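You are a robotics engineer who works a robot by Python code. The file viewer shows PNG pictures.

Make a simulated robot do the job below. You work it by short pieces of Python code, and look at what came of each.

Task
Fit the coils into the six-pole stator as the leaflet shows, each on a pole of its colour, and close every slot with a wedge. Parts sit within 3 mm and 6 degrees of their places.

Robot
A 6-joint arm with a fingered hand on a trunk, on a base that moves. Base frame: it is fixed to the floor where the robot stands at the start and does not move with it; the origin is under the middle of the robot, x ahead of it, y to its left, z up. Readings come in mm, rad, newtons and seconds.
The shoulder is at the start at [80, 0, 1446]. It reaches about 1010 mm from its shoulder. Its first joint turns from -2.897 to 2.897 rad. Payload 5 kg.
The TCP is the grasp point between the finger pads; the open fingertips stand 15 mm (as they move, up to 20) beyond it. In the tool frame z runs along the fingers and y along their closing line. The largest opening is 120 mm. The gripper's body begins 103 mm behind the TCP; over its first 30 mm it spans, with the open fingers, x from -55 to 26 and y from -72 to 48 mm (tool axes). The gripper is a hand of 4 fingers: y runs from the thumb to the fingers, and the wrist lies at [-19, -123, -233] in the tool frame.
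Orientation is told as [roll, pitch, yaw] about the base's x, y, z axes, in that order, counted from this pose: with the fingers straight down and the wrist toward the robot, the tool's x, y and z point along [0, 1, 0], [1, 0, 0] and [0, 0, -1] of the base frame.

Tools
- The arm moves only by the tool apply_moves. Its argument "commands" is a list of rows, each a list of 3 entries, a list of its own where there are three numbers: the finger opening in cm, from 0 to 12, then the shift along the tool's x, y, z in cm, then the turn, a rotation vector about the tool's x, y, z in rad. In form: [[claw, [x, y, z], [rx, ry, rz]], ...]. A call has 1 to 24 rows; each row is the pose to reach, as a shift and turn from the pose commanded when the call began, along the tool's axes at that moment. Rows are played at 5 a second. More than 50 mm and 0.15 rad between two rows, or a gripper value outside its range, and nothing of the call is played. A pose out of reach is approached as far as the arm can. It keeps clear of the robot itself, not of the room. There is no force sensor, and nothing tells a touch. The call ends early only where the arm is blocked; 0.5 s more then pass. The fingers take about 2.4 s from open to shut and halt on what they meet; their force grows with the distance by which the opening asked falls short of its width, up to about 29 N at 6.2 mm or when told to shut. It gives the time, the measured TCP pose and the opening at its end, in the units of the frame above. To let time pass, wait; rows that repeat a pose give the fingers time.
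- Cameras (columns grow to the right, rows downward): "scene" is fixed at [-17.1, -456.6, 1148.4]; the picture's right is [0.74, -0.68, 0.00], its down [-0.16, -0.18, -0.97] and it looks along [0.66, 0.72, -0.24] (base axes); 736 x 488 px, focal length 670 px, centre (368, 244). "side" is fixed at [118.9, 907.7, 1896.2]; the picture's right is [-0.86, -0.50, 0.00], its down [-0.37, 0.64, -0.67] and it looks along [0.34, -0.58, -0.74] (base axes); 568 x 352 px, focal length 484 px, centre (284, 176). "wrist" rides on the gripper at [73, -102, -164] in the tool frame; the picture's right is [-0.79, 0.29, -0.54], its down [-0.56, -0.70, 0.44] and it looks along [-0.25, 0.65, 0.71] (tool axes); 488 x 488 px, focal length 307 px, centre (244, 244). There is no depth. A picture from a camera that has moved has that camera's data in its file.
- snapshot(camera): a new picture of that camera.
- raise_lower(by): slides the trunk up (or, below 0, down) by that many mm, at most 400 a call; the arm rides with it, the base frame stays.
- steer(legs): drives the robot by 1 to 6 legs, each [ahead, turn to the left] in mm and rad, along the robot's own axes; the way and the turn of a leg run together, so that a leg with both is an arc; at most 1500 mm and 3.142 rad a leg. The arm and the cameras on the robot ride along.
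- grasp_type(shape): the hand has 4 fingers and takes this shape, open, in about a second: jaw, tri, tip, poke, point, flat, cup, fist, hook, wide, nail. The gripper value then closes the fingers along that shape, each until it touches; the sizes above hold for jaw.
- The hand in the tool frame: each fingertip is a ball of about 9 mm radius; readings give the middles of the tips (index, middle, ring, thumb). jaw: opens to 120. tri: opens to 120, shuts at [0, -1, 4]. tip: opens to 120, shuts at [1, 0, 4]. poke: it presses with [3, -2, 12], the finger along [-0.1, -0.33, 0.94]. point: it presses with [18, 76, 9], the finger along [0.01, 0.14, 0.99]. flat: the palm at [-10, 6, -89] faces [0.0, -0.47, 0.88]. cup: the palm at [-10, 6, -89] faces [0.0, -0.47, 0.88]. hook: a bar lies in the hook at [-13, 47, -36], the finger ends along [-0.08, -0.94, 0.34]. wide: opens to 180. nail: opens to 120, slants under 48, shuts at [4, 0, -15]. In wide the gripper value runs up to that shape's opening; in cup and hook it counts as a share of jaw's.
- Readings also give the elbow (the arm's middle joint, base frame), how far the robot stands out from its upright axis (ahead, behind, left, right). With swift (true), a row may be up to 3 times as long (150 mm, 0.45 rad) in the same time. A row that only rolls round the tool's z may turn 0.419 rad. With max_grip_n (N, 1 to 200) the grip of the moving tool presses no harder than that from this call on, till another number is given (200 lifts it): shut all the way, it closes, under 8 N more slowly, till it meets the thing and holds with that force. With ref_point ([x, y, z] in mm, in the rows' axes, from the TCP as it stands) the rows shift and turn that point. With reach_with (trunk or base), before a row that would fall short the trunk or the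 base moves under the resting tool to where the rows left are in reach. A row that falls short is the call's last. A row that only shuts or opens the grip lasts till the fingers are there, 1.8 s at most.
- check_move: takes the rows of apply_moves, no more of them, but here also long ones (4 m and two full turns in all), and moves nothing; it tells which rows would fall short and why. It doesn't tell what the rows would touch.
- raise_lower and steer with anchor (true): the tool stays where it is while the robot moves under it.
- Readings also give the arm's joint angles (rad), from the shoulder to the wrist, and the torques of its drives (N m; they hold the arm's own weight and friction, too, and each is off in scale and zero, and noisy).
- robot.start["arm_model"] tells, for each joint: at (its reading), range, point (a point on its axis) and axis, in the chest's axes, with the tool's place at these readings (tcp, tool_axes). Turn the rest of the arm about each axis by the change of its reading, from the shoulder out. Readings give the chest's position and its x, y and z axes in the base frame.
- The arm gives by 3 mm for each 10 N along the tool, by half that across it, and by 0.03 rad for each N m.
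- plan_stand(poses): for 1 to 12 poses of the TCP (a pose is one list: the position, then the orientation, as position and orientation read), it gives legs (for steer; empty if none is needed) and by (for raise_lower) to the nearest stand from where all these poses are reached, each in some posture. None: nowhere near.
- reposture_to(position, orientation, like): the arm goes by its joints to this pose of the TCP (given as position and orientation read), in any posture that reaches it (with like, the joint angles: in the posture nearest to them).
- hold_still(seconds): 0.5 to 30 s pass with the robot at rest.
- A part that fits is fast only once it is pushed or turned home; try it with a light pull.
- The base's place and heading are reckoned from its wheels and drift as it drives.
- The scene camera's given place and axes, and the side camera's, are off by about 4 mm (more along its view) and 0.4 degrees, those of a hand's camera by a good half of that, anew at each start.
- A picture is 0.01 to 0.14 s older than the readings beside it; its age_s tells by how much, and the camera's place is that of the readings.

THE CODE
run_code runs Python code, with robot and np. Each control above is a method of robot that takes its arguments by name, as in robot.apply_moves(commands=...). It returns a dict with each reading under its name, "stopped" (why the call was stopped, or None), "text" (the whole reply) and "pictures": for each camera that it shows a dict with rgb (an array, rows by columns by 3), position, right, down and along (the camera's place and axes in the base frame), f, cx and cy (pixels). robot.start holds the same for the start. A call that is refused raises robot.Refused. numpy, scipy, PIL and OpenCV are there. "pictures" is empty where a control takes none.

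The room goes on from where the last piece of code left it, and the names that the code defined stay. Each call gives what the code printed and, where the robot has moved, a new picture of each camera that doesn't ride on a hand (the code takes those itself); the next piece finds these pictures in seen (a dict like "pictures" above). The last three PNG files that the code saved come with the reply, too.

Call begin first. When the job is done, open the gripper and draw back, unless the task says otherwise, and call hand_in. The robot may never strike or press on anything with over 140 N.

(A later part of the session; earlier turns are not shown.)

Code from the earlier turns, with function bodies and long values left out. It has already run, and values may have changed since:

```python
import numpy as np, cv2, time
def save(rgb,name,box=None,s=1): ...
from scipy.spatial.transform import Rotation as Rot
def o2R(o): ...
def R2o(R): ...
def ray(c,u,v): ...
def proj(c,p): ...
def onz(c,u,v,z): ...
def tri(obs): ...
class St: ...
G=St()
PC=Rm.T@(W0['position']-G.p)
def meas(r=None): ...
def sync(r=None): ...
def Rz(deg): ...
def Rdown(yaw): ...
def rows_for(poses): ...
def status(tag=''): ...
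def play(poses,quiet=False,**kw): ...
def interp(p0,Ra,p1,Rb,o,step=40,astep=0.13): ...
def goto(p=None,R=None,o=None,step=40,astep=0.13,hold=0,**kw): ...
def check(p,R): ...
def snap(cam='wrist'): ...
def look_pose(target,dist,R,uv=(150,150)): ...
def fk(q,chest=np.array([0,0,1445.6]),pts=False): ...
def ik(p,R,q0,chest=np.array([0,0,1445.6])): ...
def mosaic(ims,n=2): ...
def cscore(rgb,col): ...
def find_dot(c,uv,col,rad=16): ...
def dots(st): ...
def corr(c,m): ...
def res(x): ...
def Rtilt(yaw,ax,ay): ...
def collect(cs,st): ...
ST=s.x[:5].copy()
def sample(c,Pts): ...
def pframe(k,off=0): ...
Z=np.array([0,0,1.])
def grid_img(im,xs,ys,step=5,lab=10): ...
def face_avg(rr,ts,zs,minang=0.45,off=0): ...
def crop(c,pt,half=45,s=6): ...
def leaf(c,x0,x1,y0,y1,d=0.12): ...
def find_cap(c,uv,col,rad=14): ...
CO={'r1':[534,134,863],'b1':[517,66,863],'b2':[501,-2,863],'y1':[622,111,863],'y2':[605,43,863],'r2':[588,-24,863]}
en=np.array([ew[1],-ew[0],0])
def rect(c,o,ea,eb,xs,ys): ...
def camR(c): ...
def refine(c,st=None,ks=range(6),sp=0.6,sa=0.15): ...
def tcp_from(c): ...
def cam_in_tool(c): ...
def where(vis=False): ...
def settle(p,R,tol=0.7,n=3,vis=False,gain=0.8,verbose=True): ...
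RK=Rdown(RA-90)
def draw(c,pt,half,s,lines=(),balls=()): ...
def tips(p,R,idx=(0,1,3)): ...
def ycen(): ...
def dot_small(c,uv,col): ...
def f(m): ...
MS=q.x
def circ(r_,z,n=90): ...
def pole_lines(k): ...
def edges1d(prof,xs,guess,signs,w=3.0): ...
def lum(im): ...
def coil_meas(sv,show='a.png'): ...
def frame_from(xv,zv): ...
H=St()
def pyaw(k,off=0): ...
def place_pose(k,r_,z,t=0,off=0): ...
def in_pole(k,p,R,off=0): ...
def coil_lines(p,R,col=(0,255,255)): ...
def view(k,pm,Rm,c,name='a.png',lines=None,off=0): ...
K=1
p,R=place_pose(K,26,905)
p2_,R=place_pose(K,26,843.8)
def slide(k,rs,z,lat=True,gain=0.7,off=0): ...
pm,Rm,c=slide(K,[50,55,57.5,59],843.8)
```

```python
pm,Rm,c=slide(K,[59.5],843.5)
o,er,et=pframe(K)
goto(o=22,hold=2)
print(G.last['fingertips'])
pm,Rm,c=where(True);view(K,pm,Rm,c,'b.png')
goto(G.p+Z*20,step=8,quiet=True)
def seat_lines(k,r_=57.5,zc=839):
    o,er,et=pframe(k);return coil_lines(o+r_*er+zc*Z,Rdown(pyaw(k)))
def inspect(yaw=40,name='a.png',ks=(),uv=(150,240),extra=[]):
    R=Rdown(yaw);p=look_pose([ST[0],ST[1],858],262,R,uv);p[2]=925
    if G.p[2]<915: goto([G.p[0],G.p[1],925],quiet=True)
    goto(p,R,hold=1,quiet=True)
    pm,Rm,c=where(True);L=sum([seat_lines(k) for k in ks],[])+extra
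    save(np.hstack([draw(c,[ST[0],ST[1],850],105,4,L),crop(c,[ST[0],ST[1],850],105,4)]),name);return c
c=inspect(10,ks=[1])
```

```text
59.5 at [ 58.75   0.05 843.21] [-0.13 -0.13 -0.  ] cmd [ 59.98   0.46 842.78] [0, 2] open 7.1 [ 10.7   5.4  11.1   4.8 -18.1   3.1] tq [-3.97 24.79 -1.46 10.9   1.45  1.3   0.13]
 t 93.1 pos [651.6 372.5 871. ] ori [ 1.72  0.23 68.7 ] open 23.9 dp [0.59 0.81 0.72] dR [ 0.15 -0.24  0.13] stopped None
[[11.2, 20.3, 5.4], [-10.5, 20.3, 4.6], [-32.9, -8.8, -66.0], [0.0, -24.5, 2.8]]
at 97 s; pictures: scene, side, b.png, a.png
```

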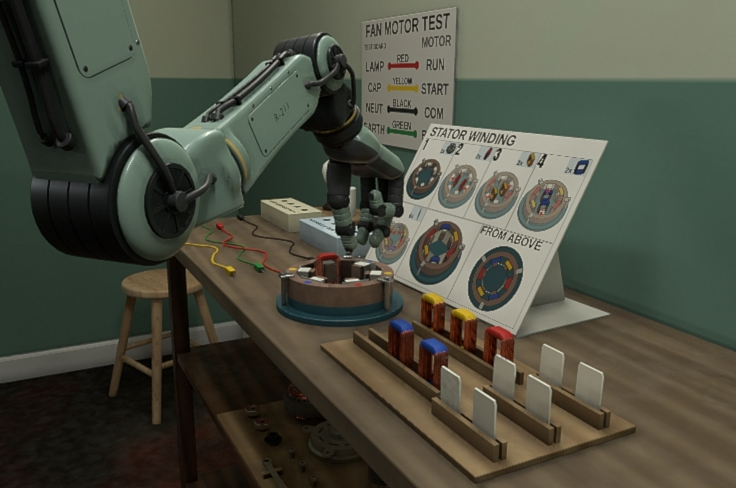

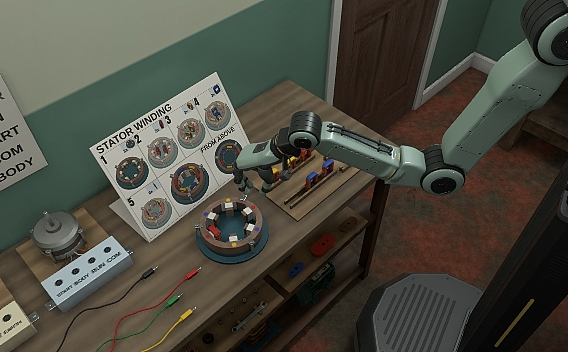

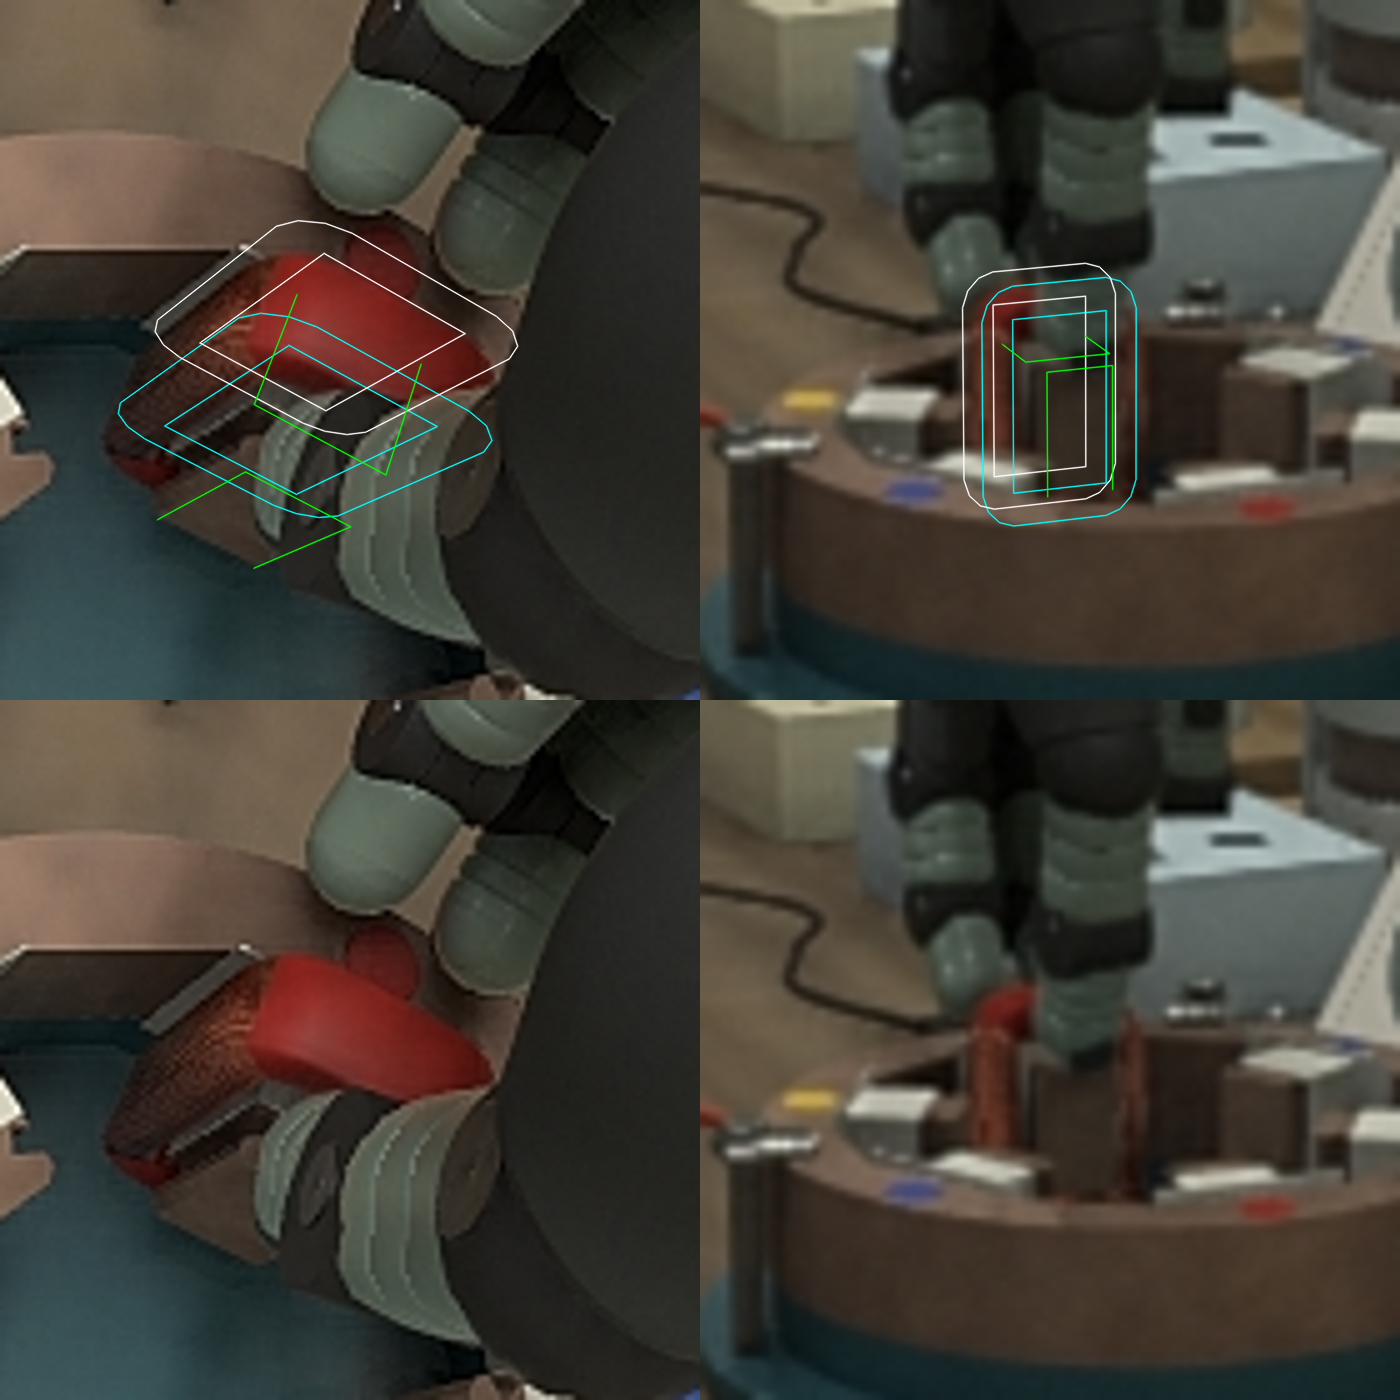

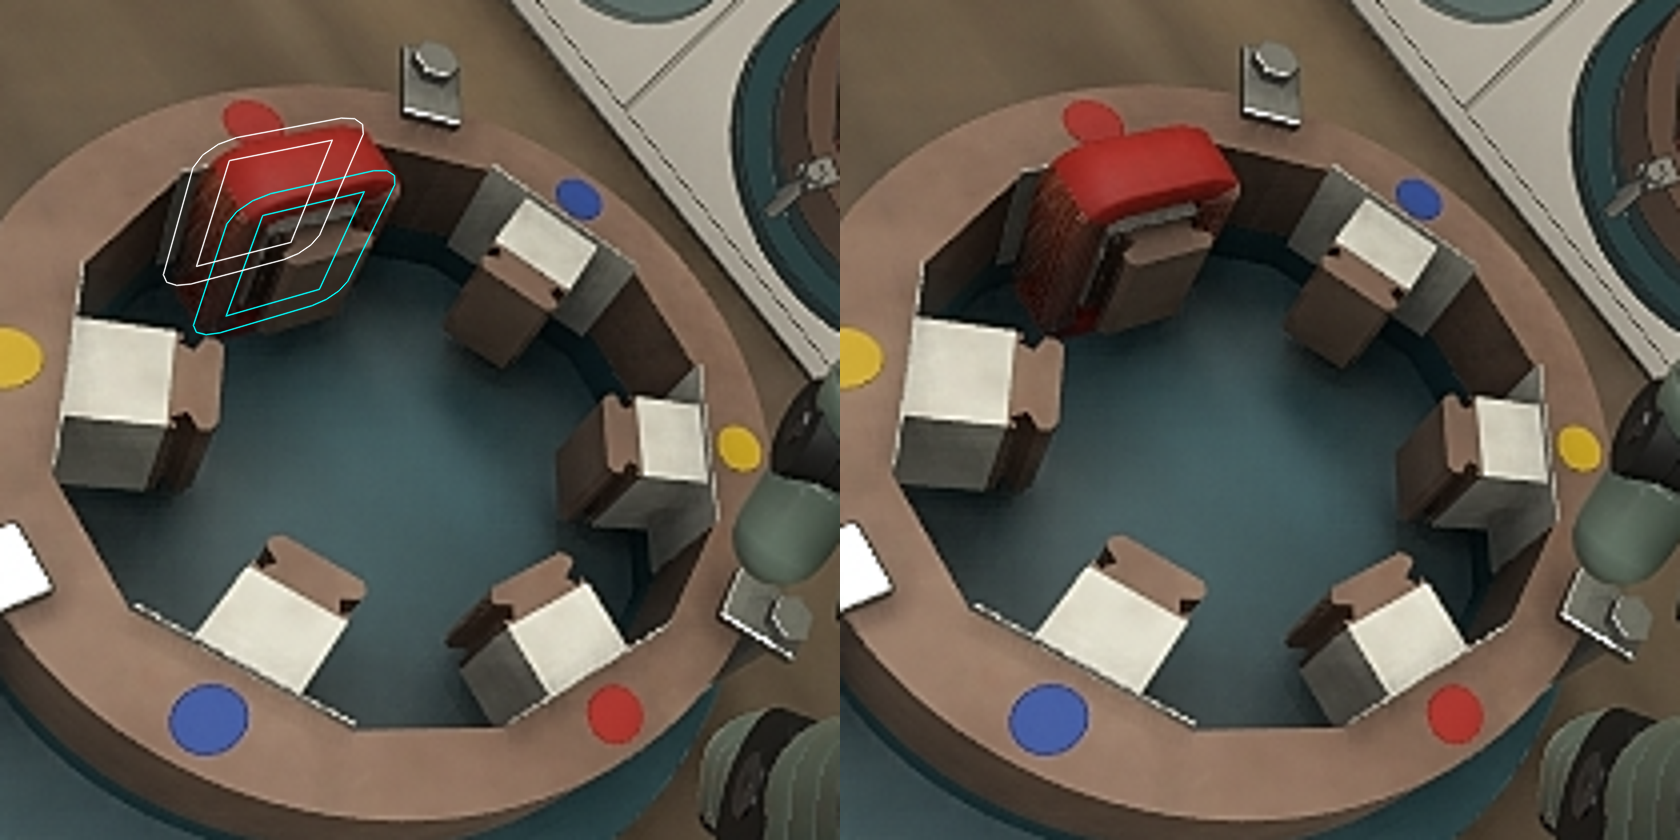

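```python
def top_view(c,k,z,off=0,half=28,r0=35,r1=75,d=0.1):
    o,er,et=pframe(k,off);xs=np.arange(-half,half,d);rs=np.arange(r1,r0,-d)
    return grid_img(rect(c,o+Z*z,-et,er,xs,rs)*1.4,xs,rs)
ca=c
cb=inspect(-40,ks=[1],name='b.png')
o,er,et=pframe(1);print([np.stack([er,et,Z])@(x['position']-o) for x in (ca,cb)])
save(mosaic([top_view(x,1,z) for x in (ca,cb) for z in (855,867)]),'a.png')
```

```text
[array([ -74.23,  122.88, 1089.77]), array([  46.72,  134.77, 1089.88])]
at 99 s; pictures: scene, side, b.png, a.png
```

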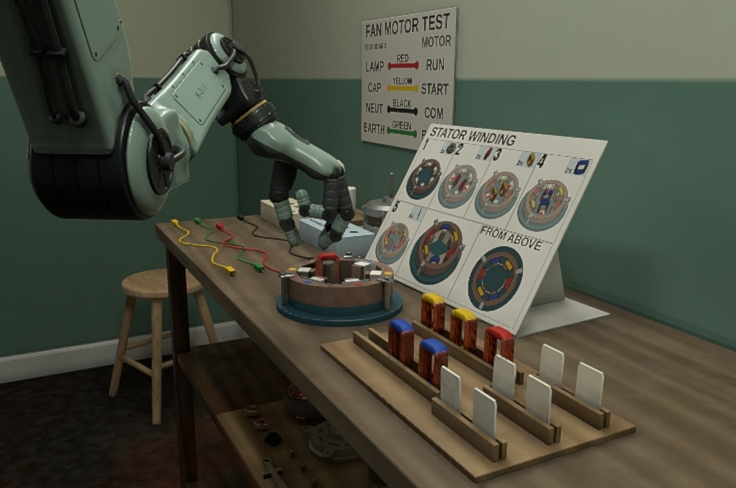

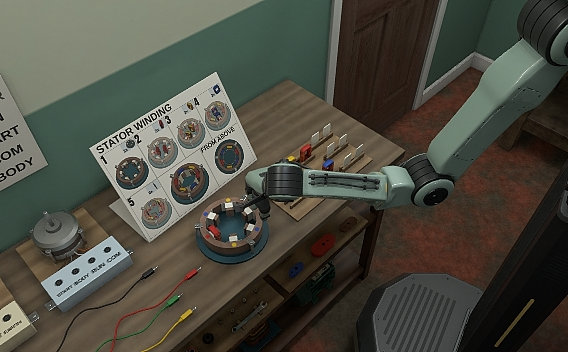

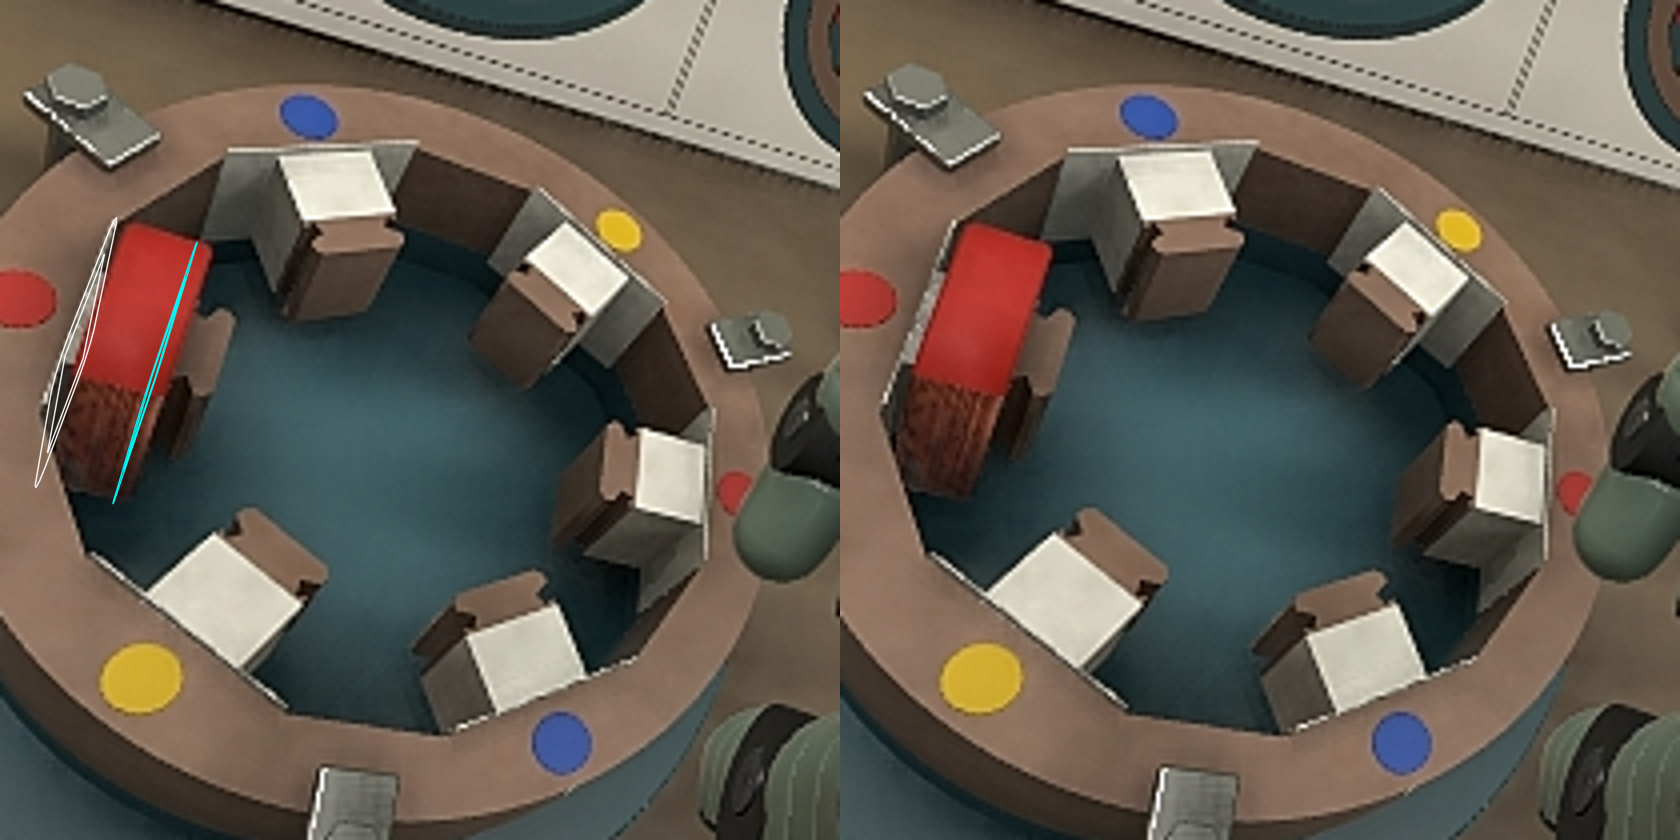

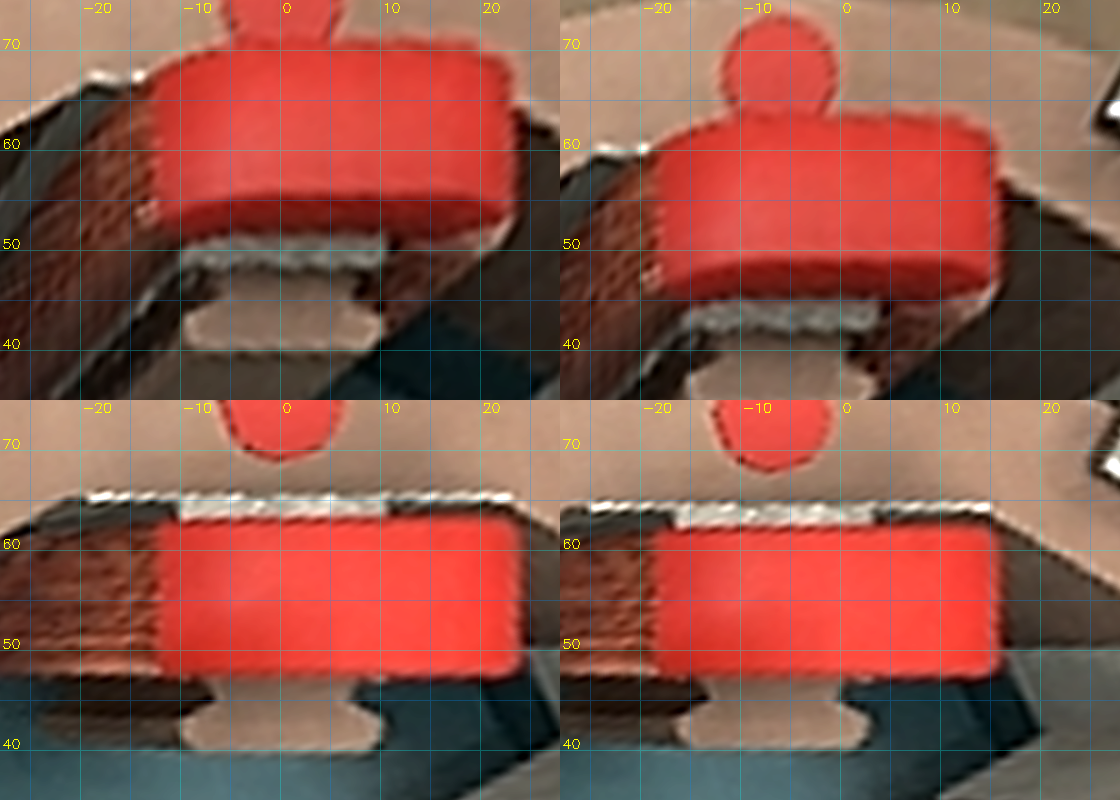

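```python
def pick_coil(name,zg=865.3):
    tg=CO[name]*[1,1,0]+en*1.2
    if G.p[2]<920: goto([G.p[0],G.p[1],925],quiet=True)
    goto(tg+Z*925,RK,o=36,quiet=True)
    goto(tg+Z*885,hold=1,quiet=True)
    pm,Rm,c=settle(tg+Z*885,RK,verbose=False)
    goto(G.p+Z*(zg-885),step=12,hold=1,quiet=True)
    pm,Rm,c=settle(tg+Z*zg,RK,tol=0.6)
    a=draw(c,tg+Z*855,60,5,coil_lines(CO[name]*[1,1,0]+Z*834.5,RK),tips(pm,Rm))
    goto(o=0,hold=2,max_grip_n=15)
    goto(G.p+Z*24,step=8,quiet=True)
    goto([G.p[0],G.p[1],960],step=25,hold=1,quiet=True)
    print(G.last['opening'],G.last['fingertips'])
    pm,Rm,c=where()
    b=draw(c,pm-Z*10,60,5,coil_lines(pm+Rm@[0,ycen(),28.5],Rm),tips(pm,Rm))
    save(np.hstack([a,b]),'c.png')
def show_views():
    sv=[];cw=[]
    for yaw in (-41,49):
        goto([600,260,967],Rdown(yaw),hold=1,quiet=True)
        p_,R_,c_=where(True);sv.append((corr(snap('scene'),MS),p_,R_));cw.append(c_);print(c_.get('nd'),G.last['fingertips'])
    return sv[::-1],cw
def hand_top(c,zs=(0,49)):
    xs=np.arange(-30,30,0.1);ys=np.arange(20,-20,-0.1);ct=cam_in_tool(c)
    return np.hstack([grid_img(rect(ct,[0,0,z],np.array([-1.,0,0]),np.array([0,1.,0]),xs,ys)*1.5,xs,ys) for z in zs])
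pick_coil('r2')
if G.last['opening']>5:
    sv,cw=show_views();px,py,ez=coil_meas(sv);save(hand_top(cw[0]),'b.png')
```

```text
settle 0 [ 0.68 -0.   -0.51] [-0.27 -0.04 -0.16] None
  settle 1 [ 1.01  0.16 -0.85] [ 0.14 -0.28 -0.05] None
  settle 2 [-0.82  0.16  0.61] [ 0.19 -0.35 -0.08] None
  settle 3 [1.64 0.44 0.49] [-0.16  0.05 -0.1 ] None
 t 106.4 pos [586.3 -28.2 864.2] ori [  0.23  -0.06 -15.07] open 9.3 dp [-0.84 -1.32 -0.68] dR [0.29 0.24 0.34] stopped None
8.7 [[11.8, 11.3, 4.8], [-11.5, 12.4, 3.3], [-32.6, -4.6, -76.9], [-0.6, -17.6, 3.4]]
[0, 2, 3, 5] [[11.8, 11.3, 4.8], [-11.5, 12.4, 3.3], [-32.6, -4.6, -76.9], [-0.6, -17.6, 3.4]]
[2, 3, 4] [[11.8, 11.3, 4.8], [-11.5, 12.4, 3.3], [-32.6, -4.6, -76.9], [-0.6, -17.6, 3.4]]
24 [-21.82 -10.69  11.58  19.42] [-10.08   5.04]
30 [-19.   -10.93  11.57  19.22] [-10.04   4.91]
36 [-18.94 -10.93  11.51  19.09] [-10.08   4.93]
42 [-18.94 -11.02  11.52  19.02] [-9.98  4.94]
x at z=28: -0.09 slope 1.5 deg; y: -2.54 slope -0.0 deg; window bottom/bottom edges [43.78 58.04] mean 50.90735903956646
at 114 s; pictures: scene, side, c.png, a.png, b.png
```

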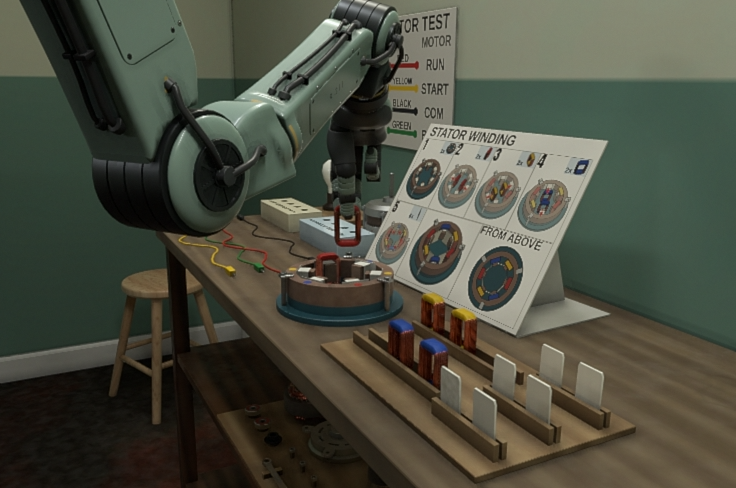

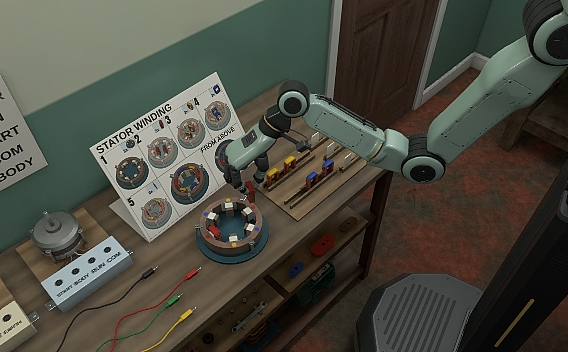

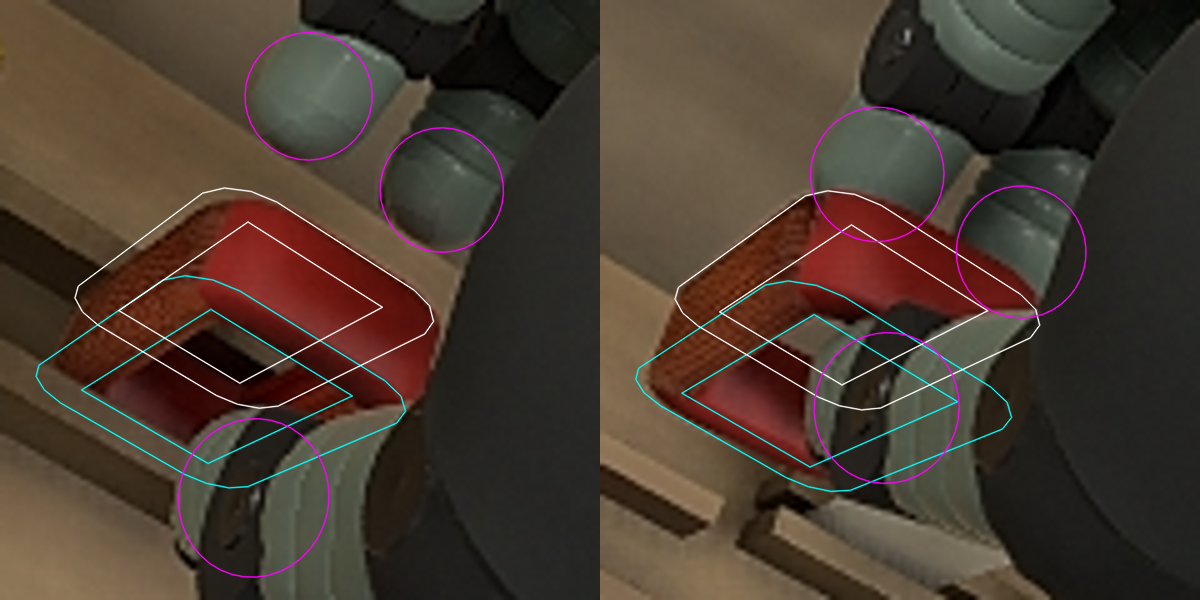

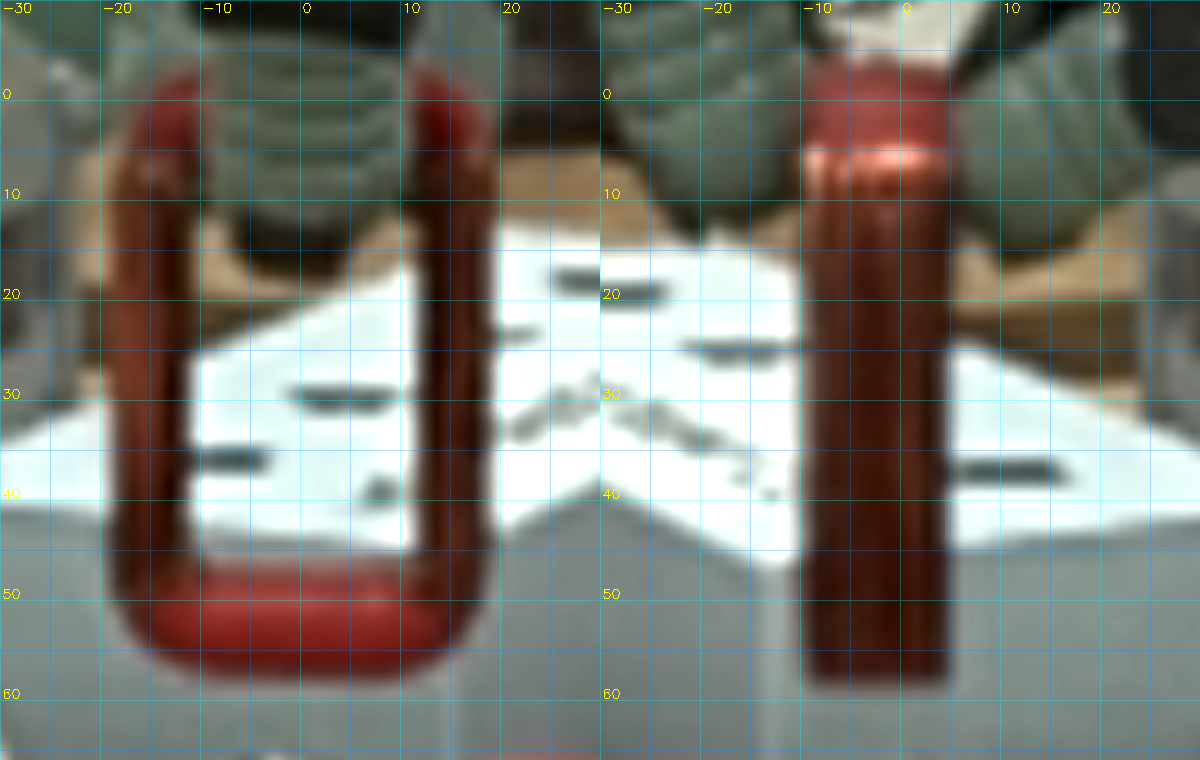

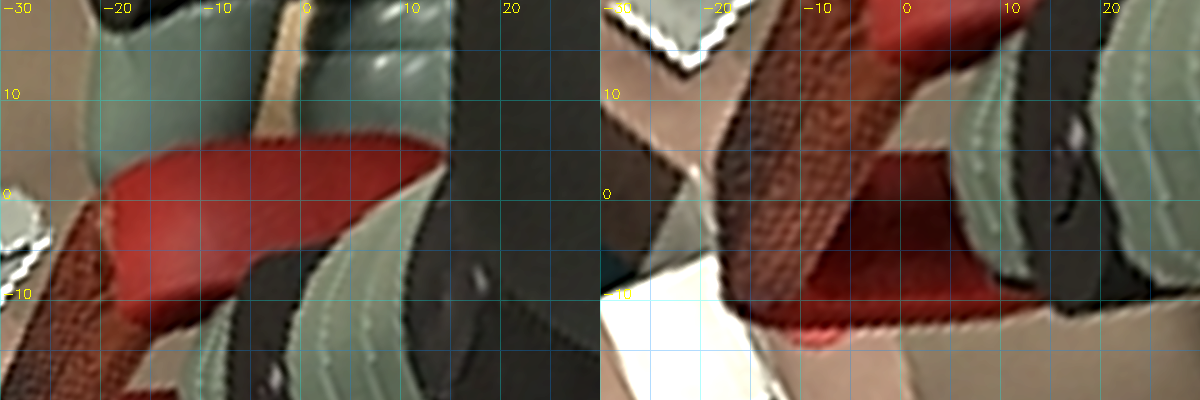

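```python
H.R=frame_from([1,-0.038,0],[0,0,1]);H.p=np.array([0.2,-2.5,27.5])
def place_pose(k,r_,z,t=0,off=0,lead=0):
    o,er,et=pframe(k,off);R=Rot.from_rotvec(-et*np.radians(lead)).as_matrix()@Rdown(pyaw(k,off))@H.R.T
    return o+r_*er+t*et+z*Z-R@H.p,R
def slide(k,rs,z,gain=0.6,off=0):
    o,er,et=pframe(k,off)
    pm,Rm,c=where(True);q,a=in_pole(k,pm,Rm,off)
    for r_ in rs:
        qc,_=in_pole(k,G.p,G.R,off);n=len(c.get('nd',[]))
        g=gain if n>=2 else 0.2
        d=(r_-qc[0]+(0.5*(qc[0]-q[0]) if r_<53 else 0))*er+g*((0-q[1])*et+(z-q[2])*Z)
        ok=goto(G.p+d,step=3,hold=1,quiet=True)
        pm,Rm,c=where(True);q,a=in_pole(k,pm,Rm,off);qc,_=in_pole(k,G.p,G.R,off)
        print(r_,'at',q,a,'cmd',qc,c.get('nd'),'open',G.last['opening'],np.array(G.last['fingertips'])[[0,1,3],1].ravel(),'tq',np.array(G.last['joint torques'])[[0,1,3,4,5]])
        if not ok: break
    return pm,Rm,c
def lower_in(k,zc,lead):
    p,R=place_pose(k,26,908,lead=lead);print(p,pyaw(k),R@H.R[:,2])
    goto(p,R,hold=1,quiet=True)
    pm,Rm,c=settle(p,R,vis=True,tol=1.0)
    p2_,R=place_pose(k,24,zc,lead=lead)
    goto(G.p+p2_-p,step=15,hold=1,quiet=True)
    pm,Rm,c=settle(p2_,R,vis=True,tol=0.5)
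    return pm,Rm,c
K=4
pm,Rm,c=lower_in(K,844,2.0)
pm,Rm,c=slide(K,[30,37,44],844)
view(K,pm,Rm,c)
```

```text
[622.96 290.65 935.4 ] 70.27016450657447 [-0.01 -0.03 -1.  ]
  settle 0 [-0.08 -0.13 -0.48] [-0.35 -0.19  0.04] [2, 3, 4, 5]
  settle 0 [-0.54  0.2  -0.94] [0.12 0.06 0.19] [2, 3, 4]
  settle 1 [-0.82  0.07  0.5 ] [ 0.06 -0.13  0.15] [2, 3, 4]
  settle 2 [ 0.64 -0.04 -0.27] [ 0.1   0.15 -0.35] [2, 3, 4]
  settle 3 [ 0.11 -0.13  0.08] [-0.14 -0.27  0.01] [2, 3, 4]
30 at [ 30.31  -0.47 843.04] [-0.25 -1.8   0.04] cmd [ 30.03  -0.47 843.47] [2, 3, 4] open 9.4 [ 12.4  12.4 -16.3] tq [-2.7  20.38 10.98  1.11  0.94]
37 at [ 36.67  -0.2  844.85] [-0.39 -1.95  0.06] cmd [ 36.86  -0.19 844.05] [2, 3, 4] open 9.4 [ 12.4  12.4 -16.3] tq [-2.96 19.55 10.97  0.95  0.85]
44 at [ 44.4   -0.19 843.78] [-0.29 -2.02 -0.  ] cmd [ 44.09  -0.07 843.54] [2, 3, 4] open 9.4 [ 12.4  12.4 -16.3] tq [-2.94 20.09 11.    1.05  0.76]
at 122 s; pictures: scene, side, a.png
```

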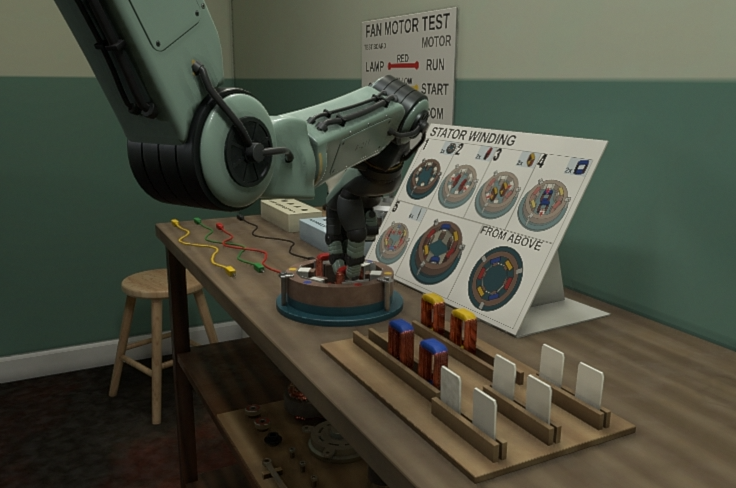

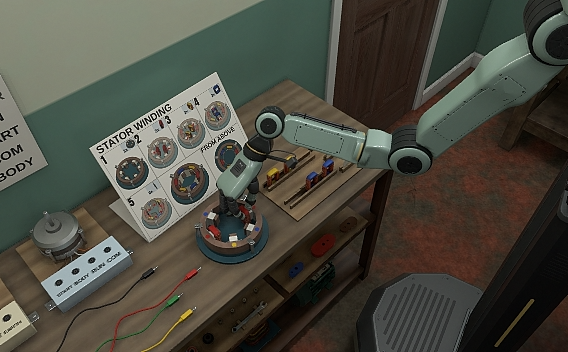

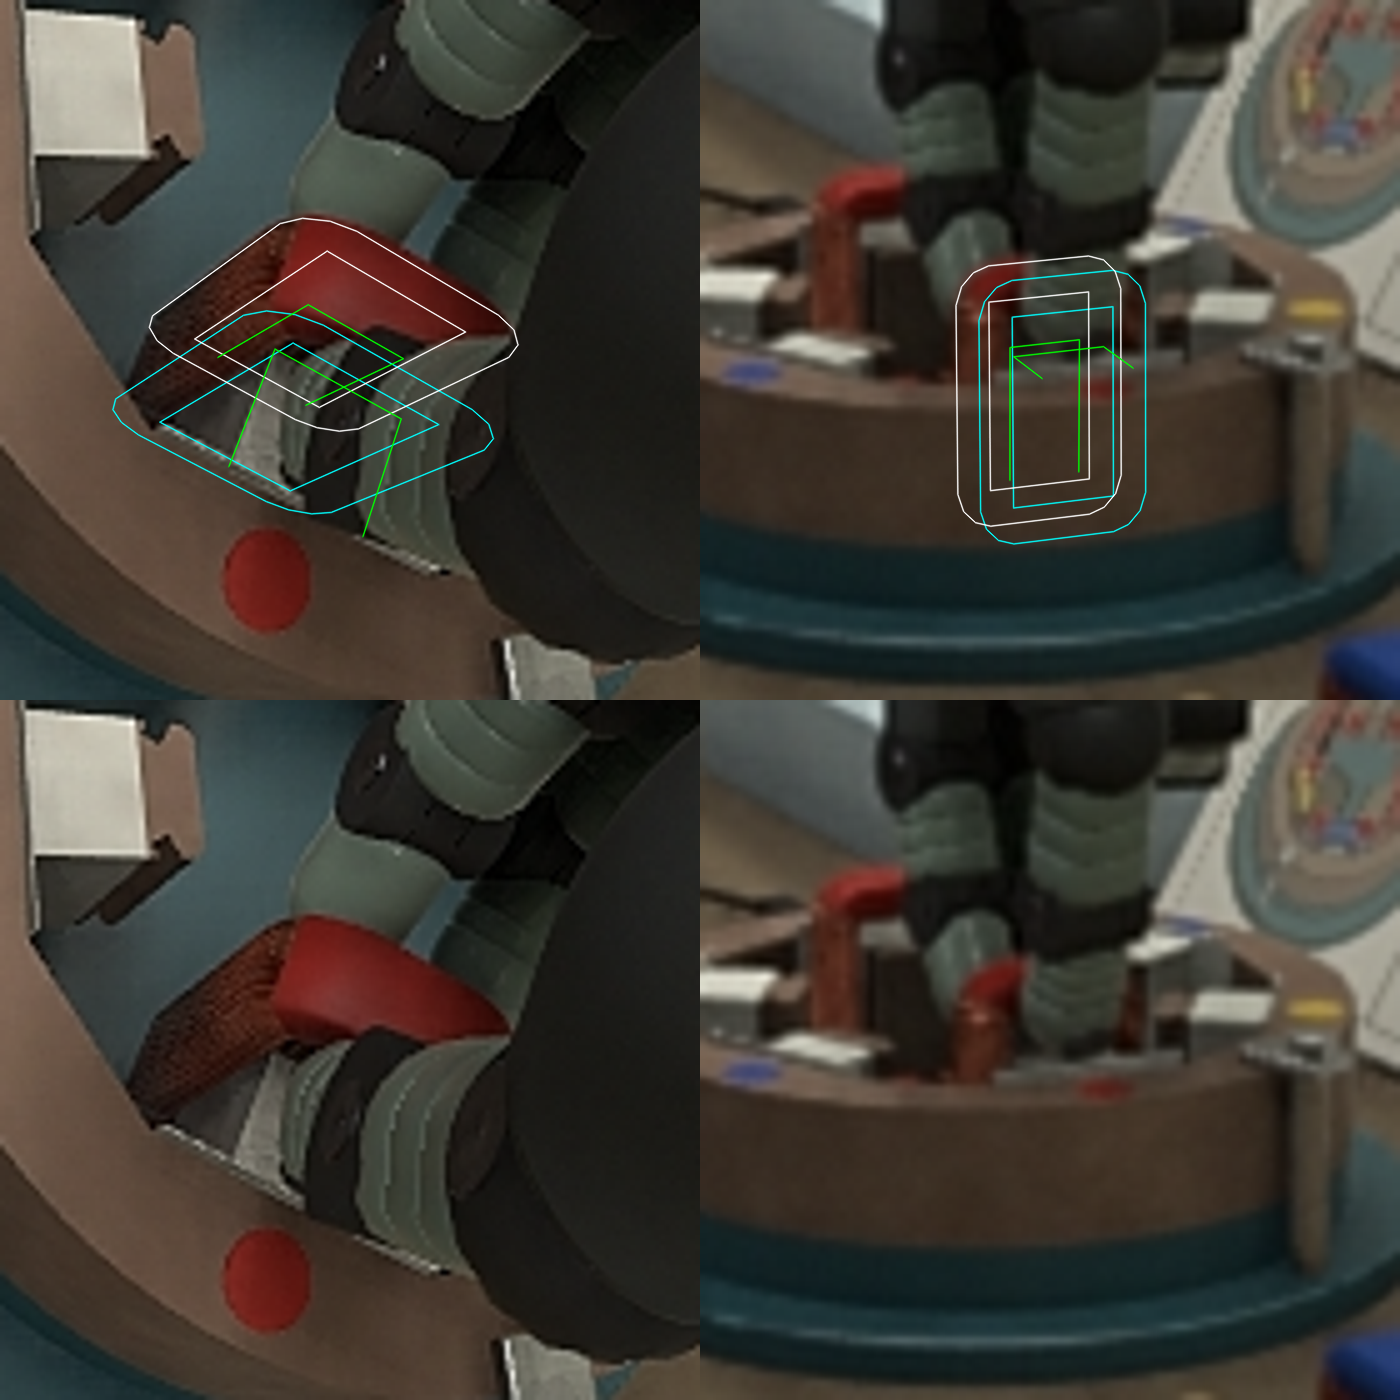

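```python
def cap_edge(c,col):
    ct=cam_in_tool(c);xs=np.arange(2,9,0.25);ys=np.arange(-6,16,0.05)
    A=rect(ct,[0,0,-1.0],np.array([1.,0,0]),np.array([0,1.,0]),xs,ys).mean(1)
    sc=cscore(A,col);return edges1d(sc,ys,[5],[-1],8)[0]
print('edge free',cap_edge(cw[0],'r'),cap_edge(c,'r'))
for r_ in (50,55,57.5,59.5):
    pm,Rm,c=slide(K,[r_],844);print('   edge',cap_edge(c,'r'))
view(K,pm,Rm,c,'b.png')
for f_ in (8,4):
    goto(o=0,hold=2,max_grip_n=f_,quiet=True)
    pm,Rm,c=where(True);print(f_,in_pole(K,pm,Rm),'edge',cap_edge(c,'r'),G.last['opening'],np.array(G.last['fingertips'])[[0,1,3],1])
view(K,pm,Rm,c)
```

```text
edge free 5.496354150804319 5.928843668751456
50 at [ 49.41  -0.26 843.93] [-0.17 -1.9   0.05] cmd [ 49.85   0.04 843.67] [2, 3, 4] open 8.7 [ 12.4  13.4 -15.6] tq [-2.9  19.23 10.73  1.04  0.67]
   edge 5.945513480844301
55 at [ 54.53  -0.04 844.3 ] [-0.38 -1.92  0.06] cmd [ 55.     0.2  843.72] [2, 3] open 8.1 [ 12.8  12.7 -15.6] tq [-2.64 19.24 10.53  1.05  0.83]
   edge 5.932665077803742
57.5 at [ 57.45  -0.21 845.2 ] [-0.22 -1.78  0.08] cmd [ 57.5    0.22 843.54] [2, 3] open 8.0 [ 12.8  12.7 -15.6] tq [-2.18 18.53 10.52  0.92  0.8 ]
   edge 5.922959977886214
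59.5 at [ 58.71   0.12 844.71] [-0.35 -1.88  0.08] cmd [ 59.5    0.35 842.8 ] [2, 3] open 8.1 [ 12.8  12.7 -15.6] tq [-1.62 17.08 10.09  0.55  0.39]
   edge 5.981605312559412
8 (array([ 58.77,  -0.52, 844.14]), array([-0.37, -1.73,  0.  ])) edge 4.971322563504384 6.9 [ 10.7  12.7 -16.3]
4 (array([ 58.8 ,  -0.23, 843.8 ]), array([-0.36, -1.81,  0.  ])) edge 5.016867562042996 8.9 [ 10.7  12.3 -18. ]
at 126 s; pictures: scene, side, b.png, a.png
```

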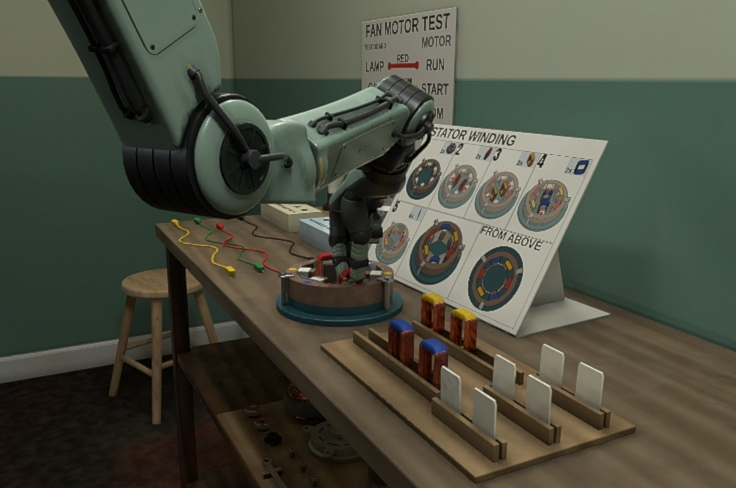

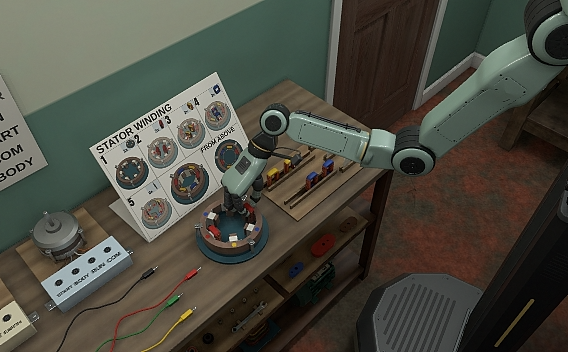

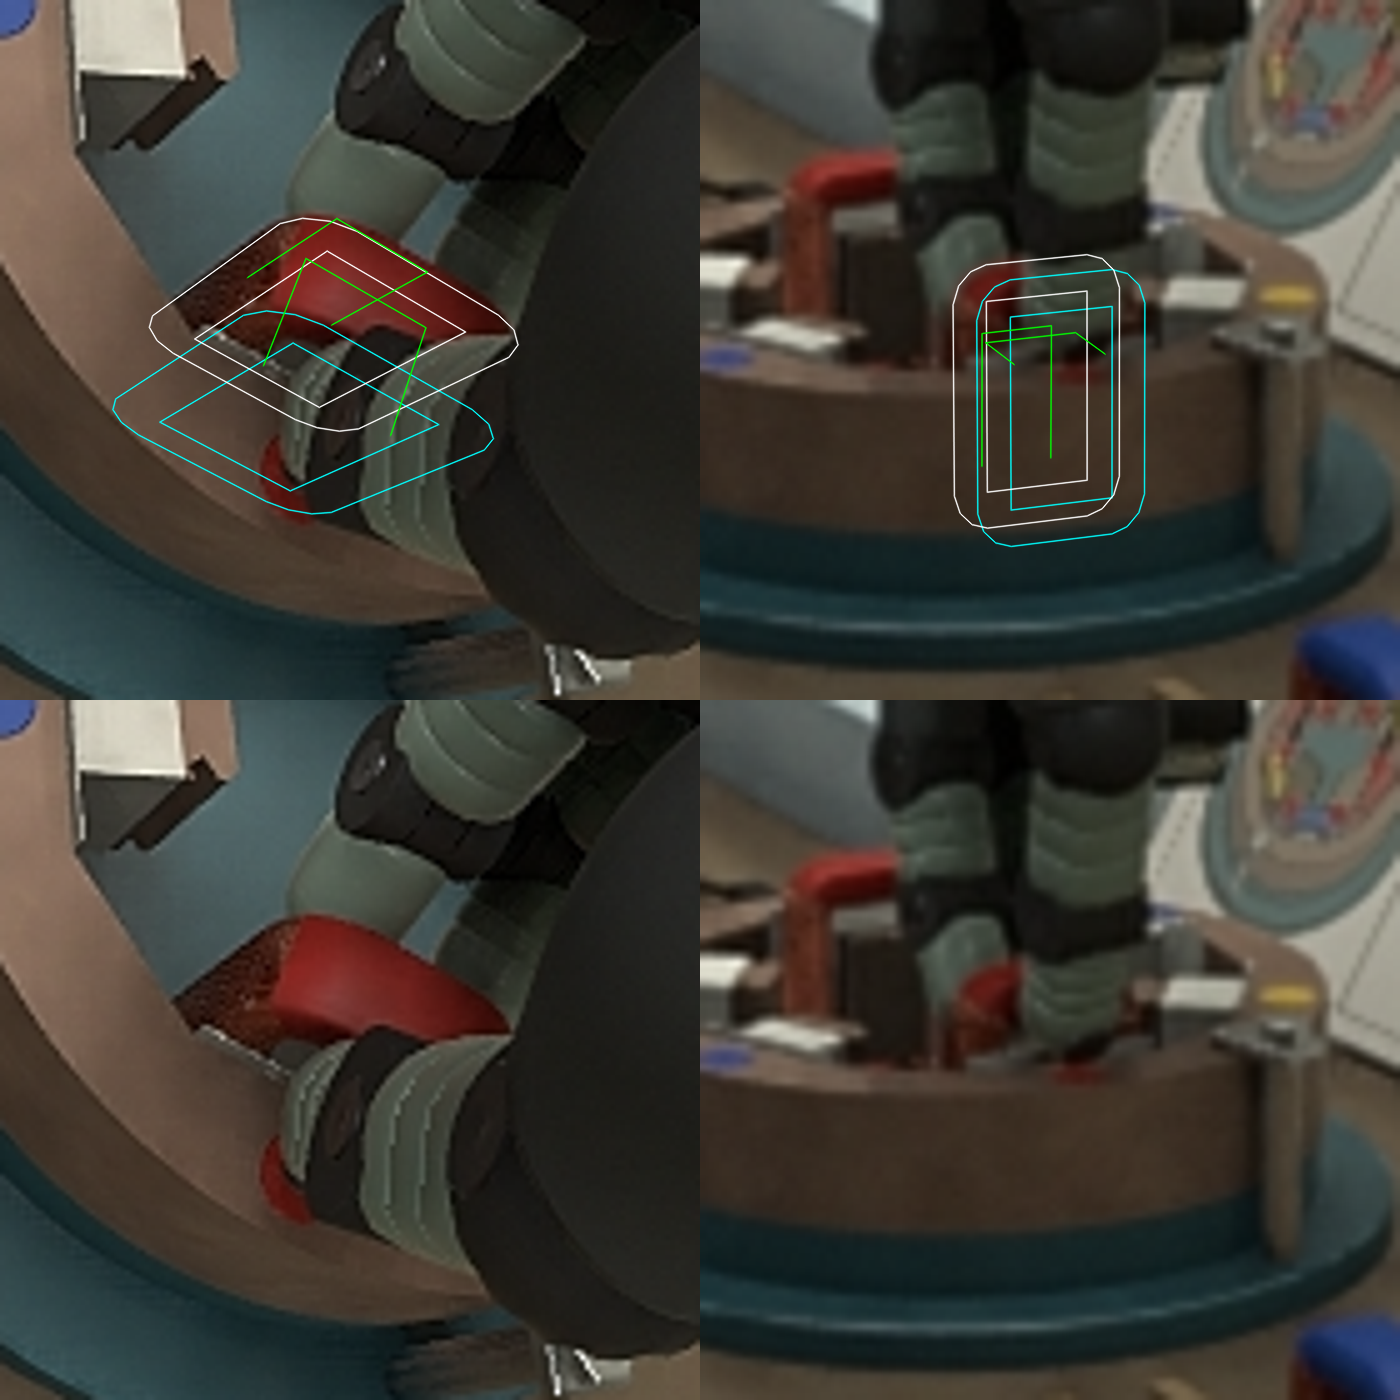

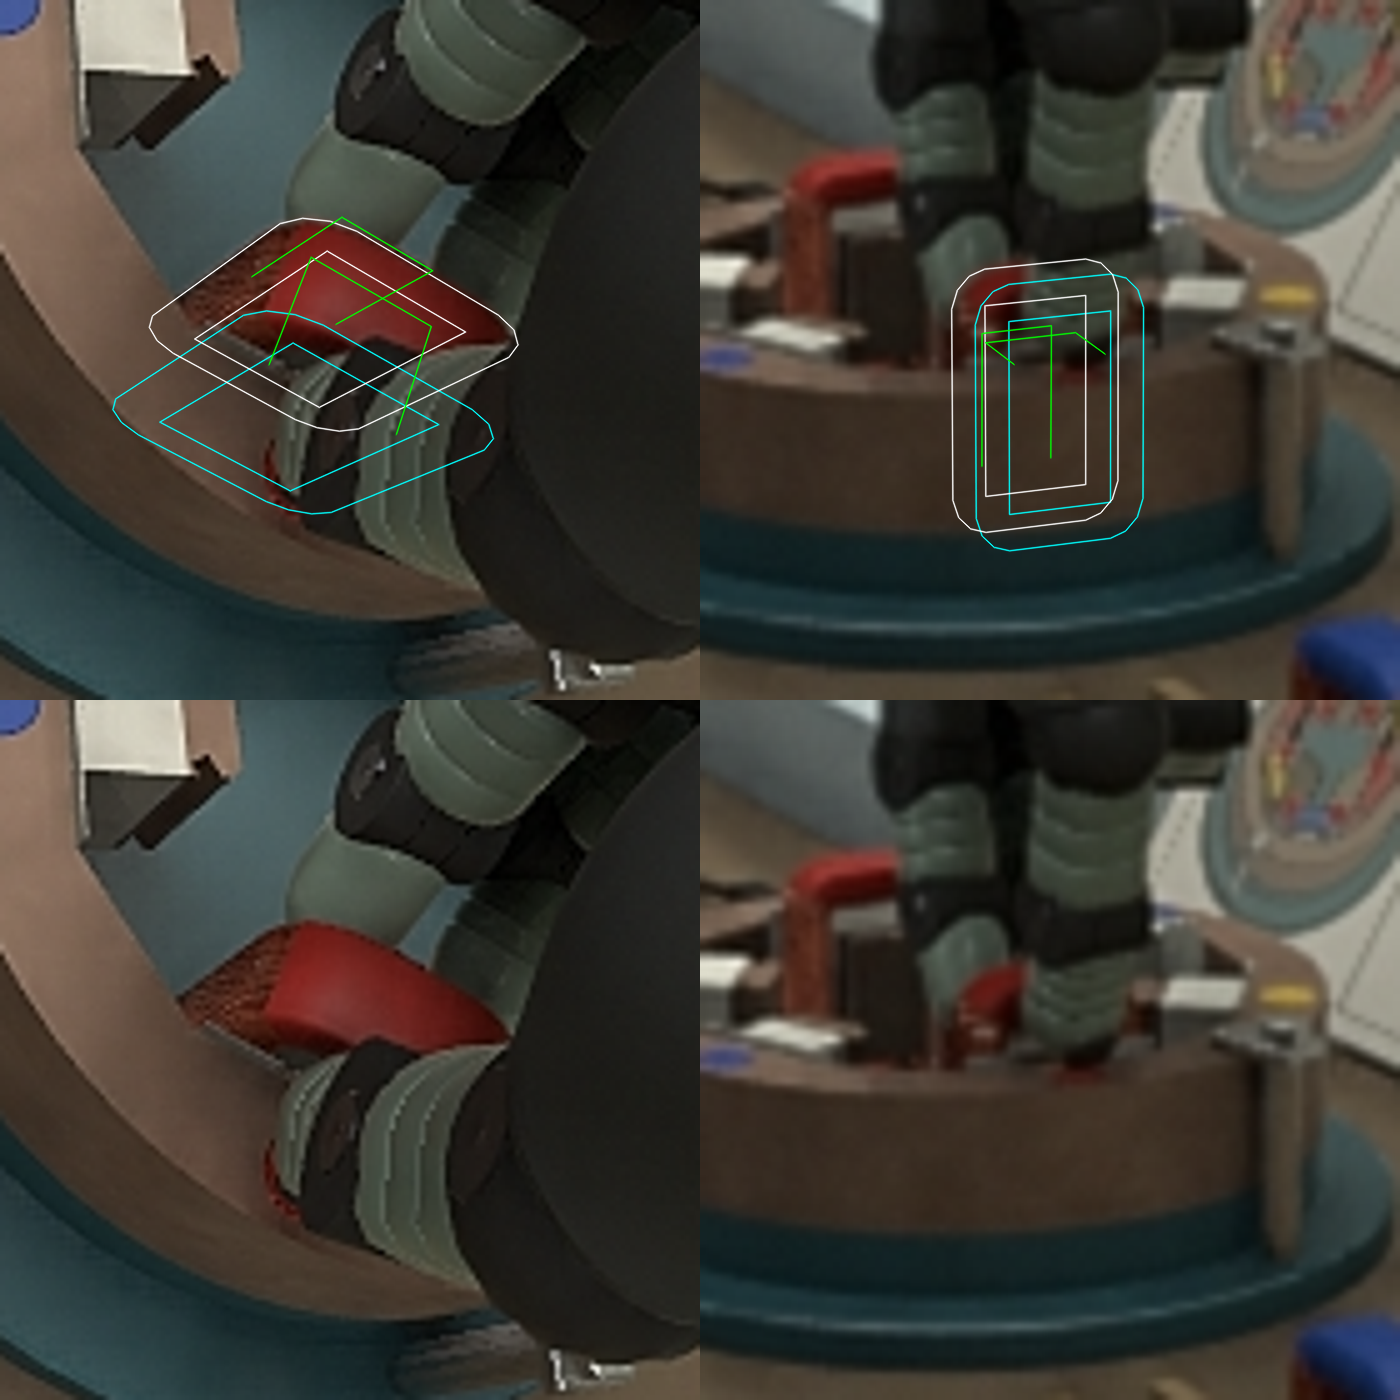

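```python
def release():
    play([(G.p,G.R,o_) for o_ in (12,12,15,15,18,21,24,24)],quiet=True)
    print(G.last['opening'],np.array(G.last['fingertips'])[[0,1,3],1])
    goto(G.p+Z*20,step=8,quiet=True)
def side_look(k,name='a.png',z=867):
    # camera in the plane of the coil
    o,er,et=pframe(k);best=None
    for yaw in range(-45,101,5):
        R=Rdown(yaw)
        for uv in((150,240),(110,240),(170,200)):
            p=look_pose([ST[0],ST[1],858],262,R,uv);p[2]=925;cp=p+R@PC-o
            e=abs(cp@er-60)+0.1*abs(cp@et)
            if best is None or e<best[0]: best=(e,yaw,uv)
    c=inspect(best[1],name='b.png',ks=[],uv=best[2]);print(best,np.stack([er,et,Z])@(c['position']-o))
    save(np.hstack([top_view(c,k,zz) for zz in (855,z)]),name);return c
release()
c=side_look(4)
```

```text
23.4 [ 21.6  20.9 -21.5]
(np.float64(13.419658621968845), 5, (150, 240)) [  63.03 -128.85 1090.27]
at 133 s; pictures: scene, side, b.png, a.png
```

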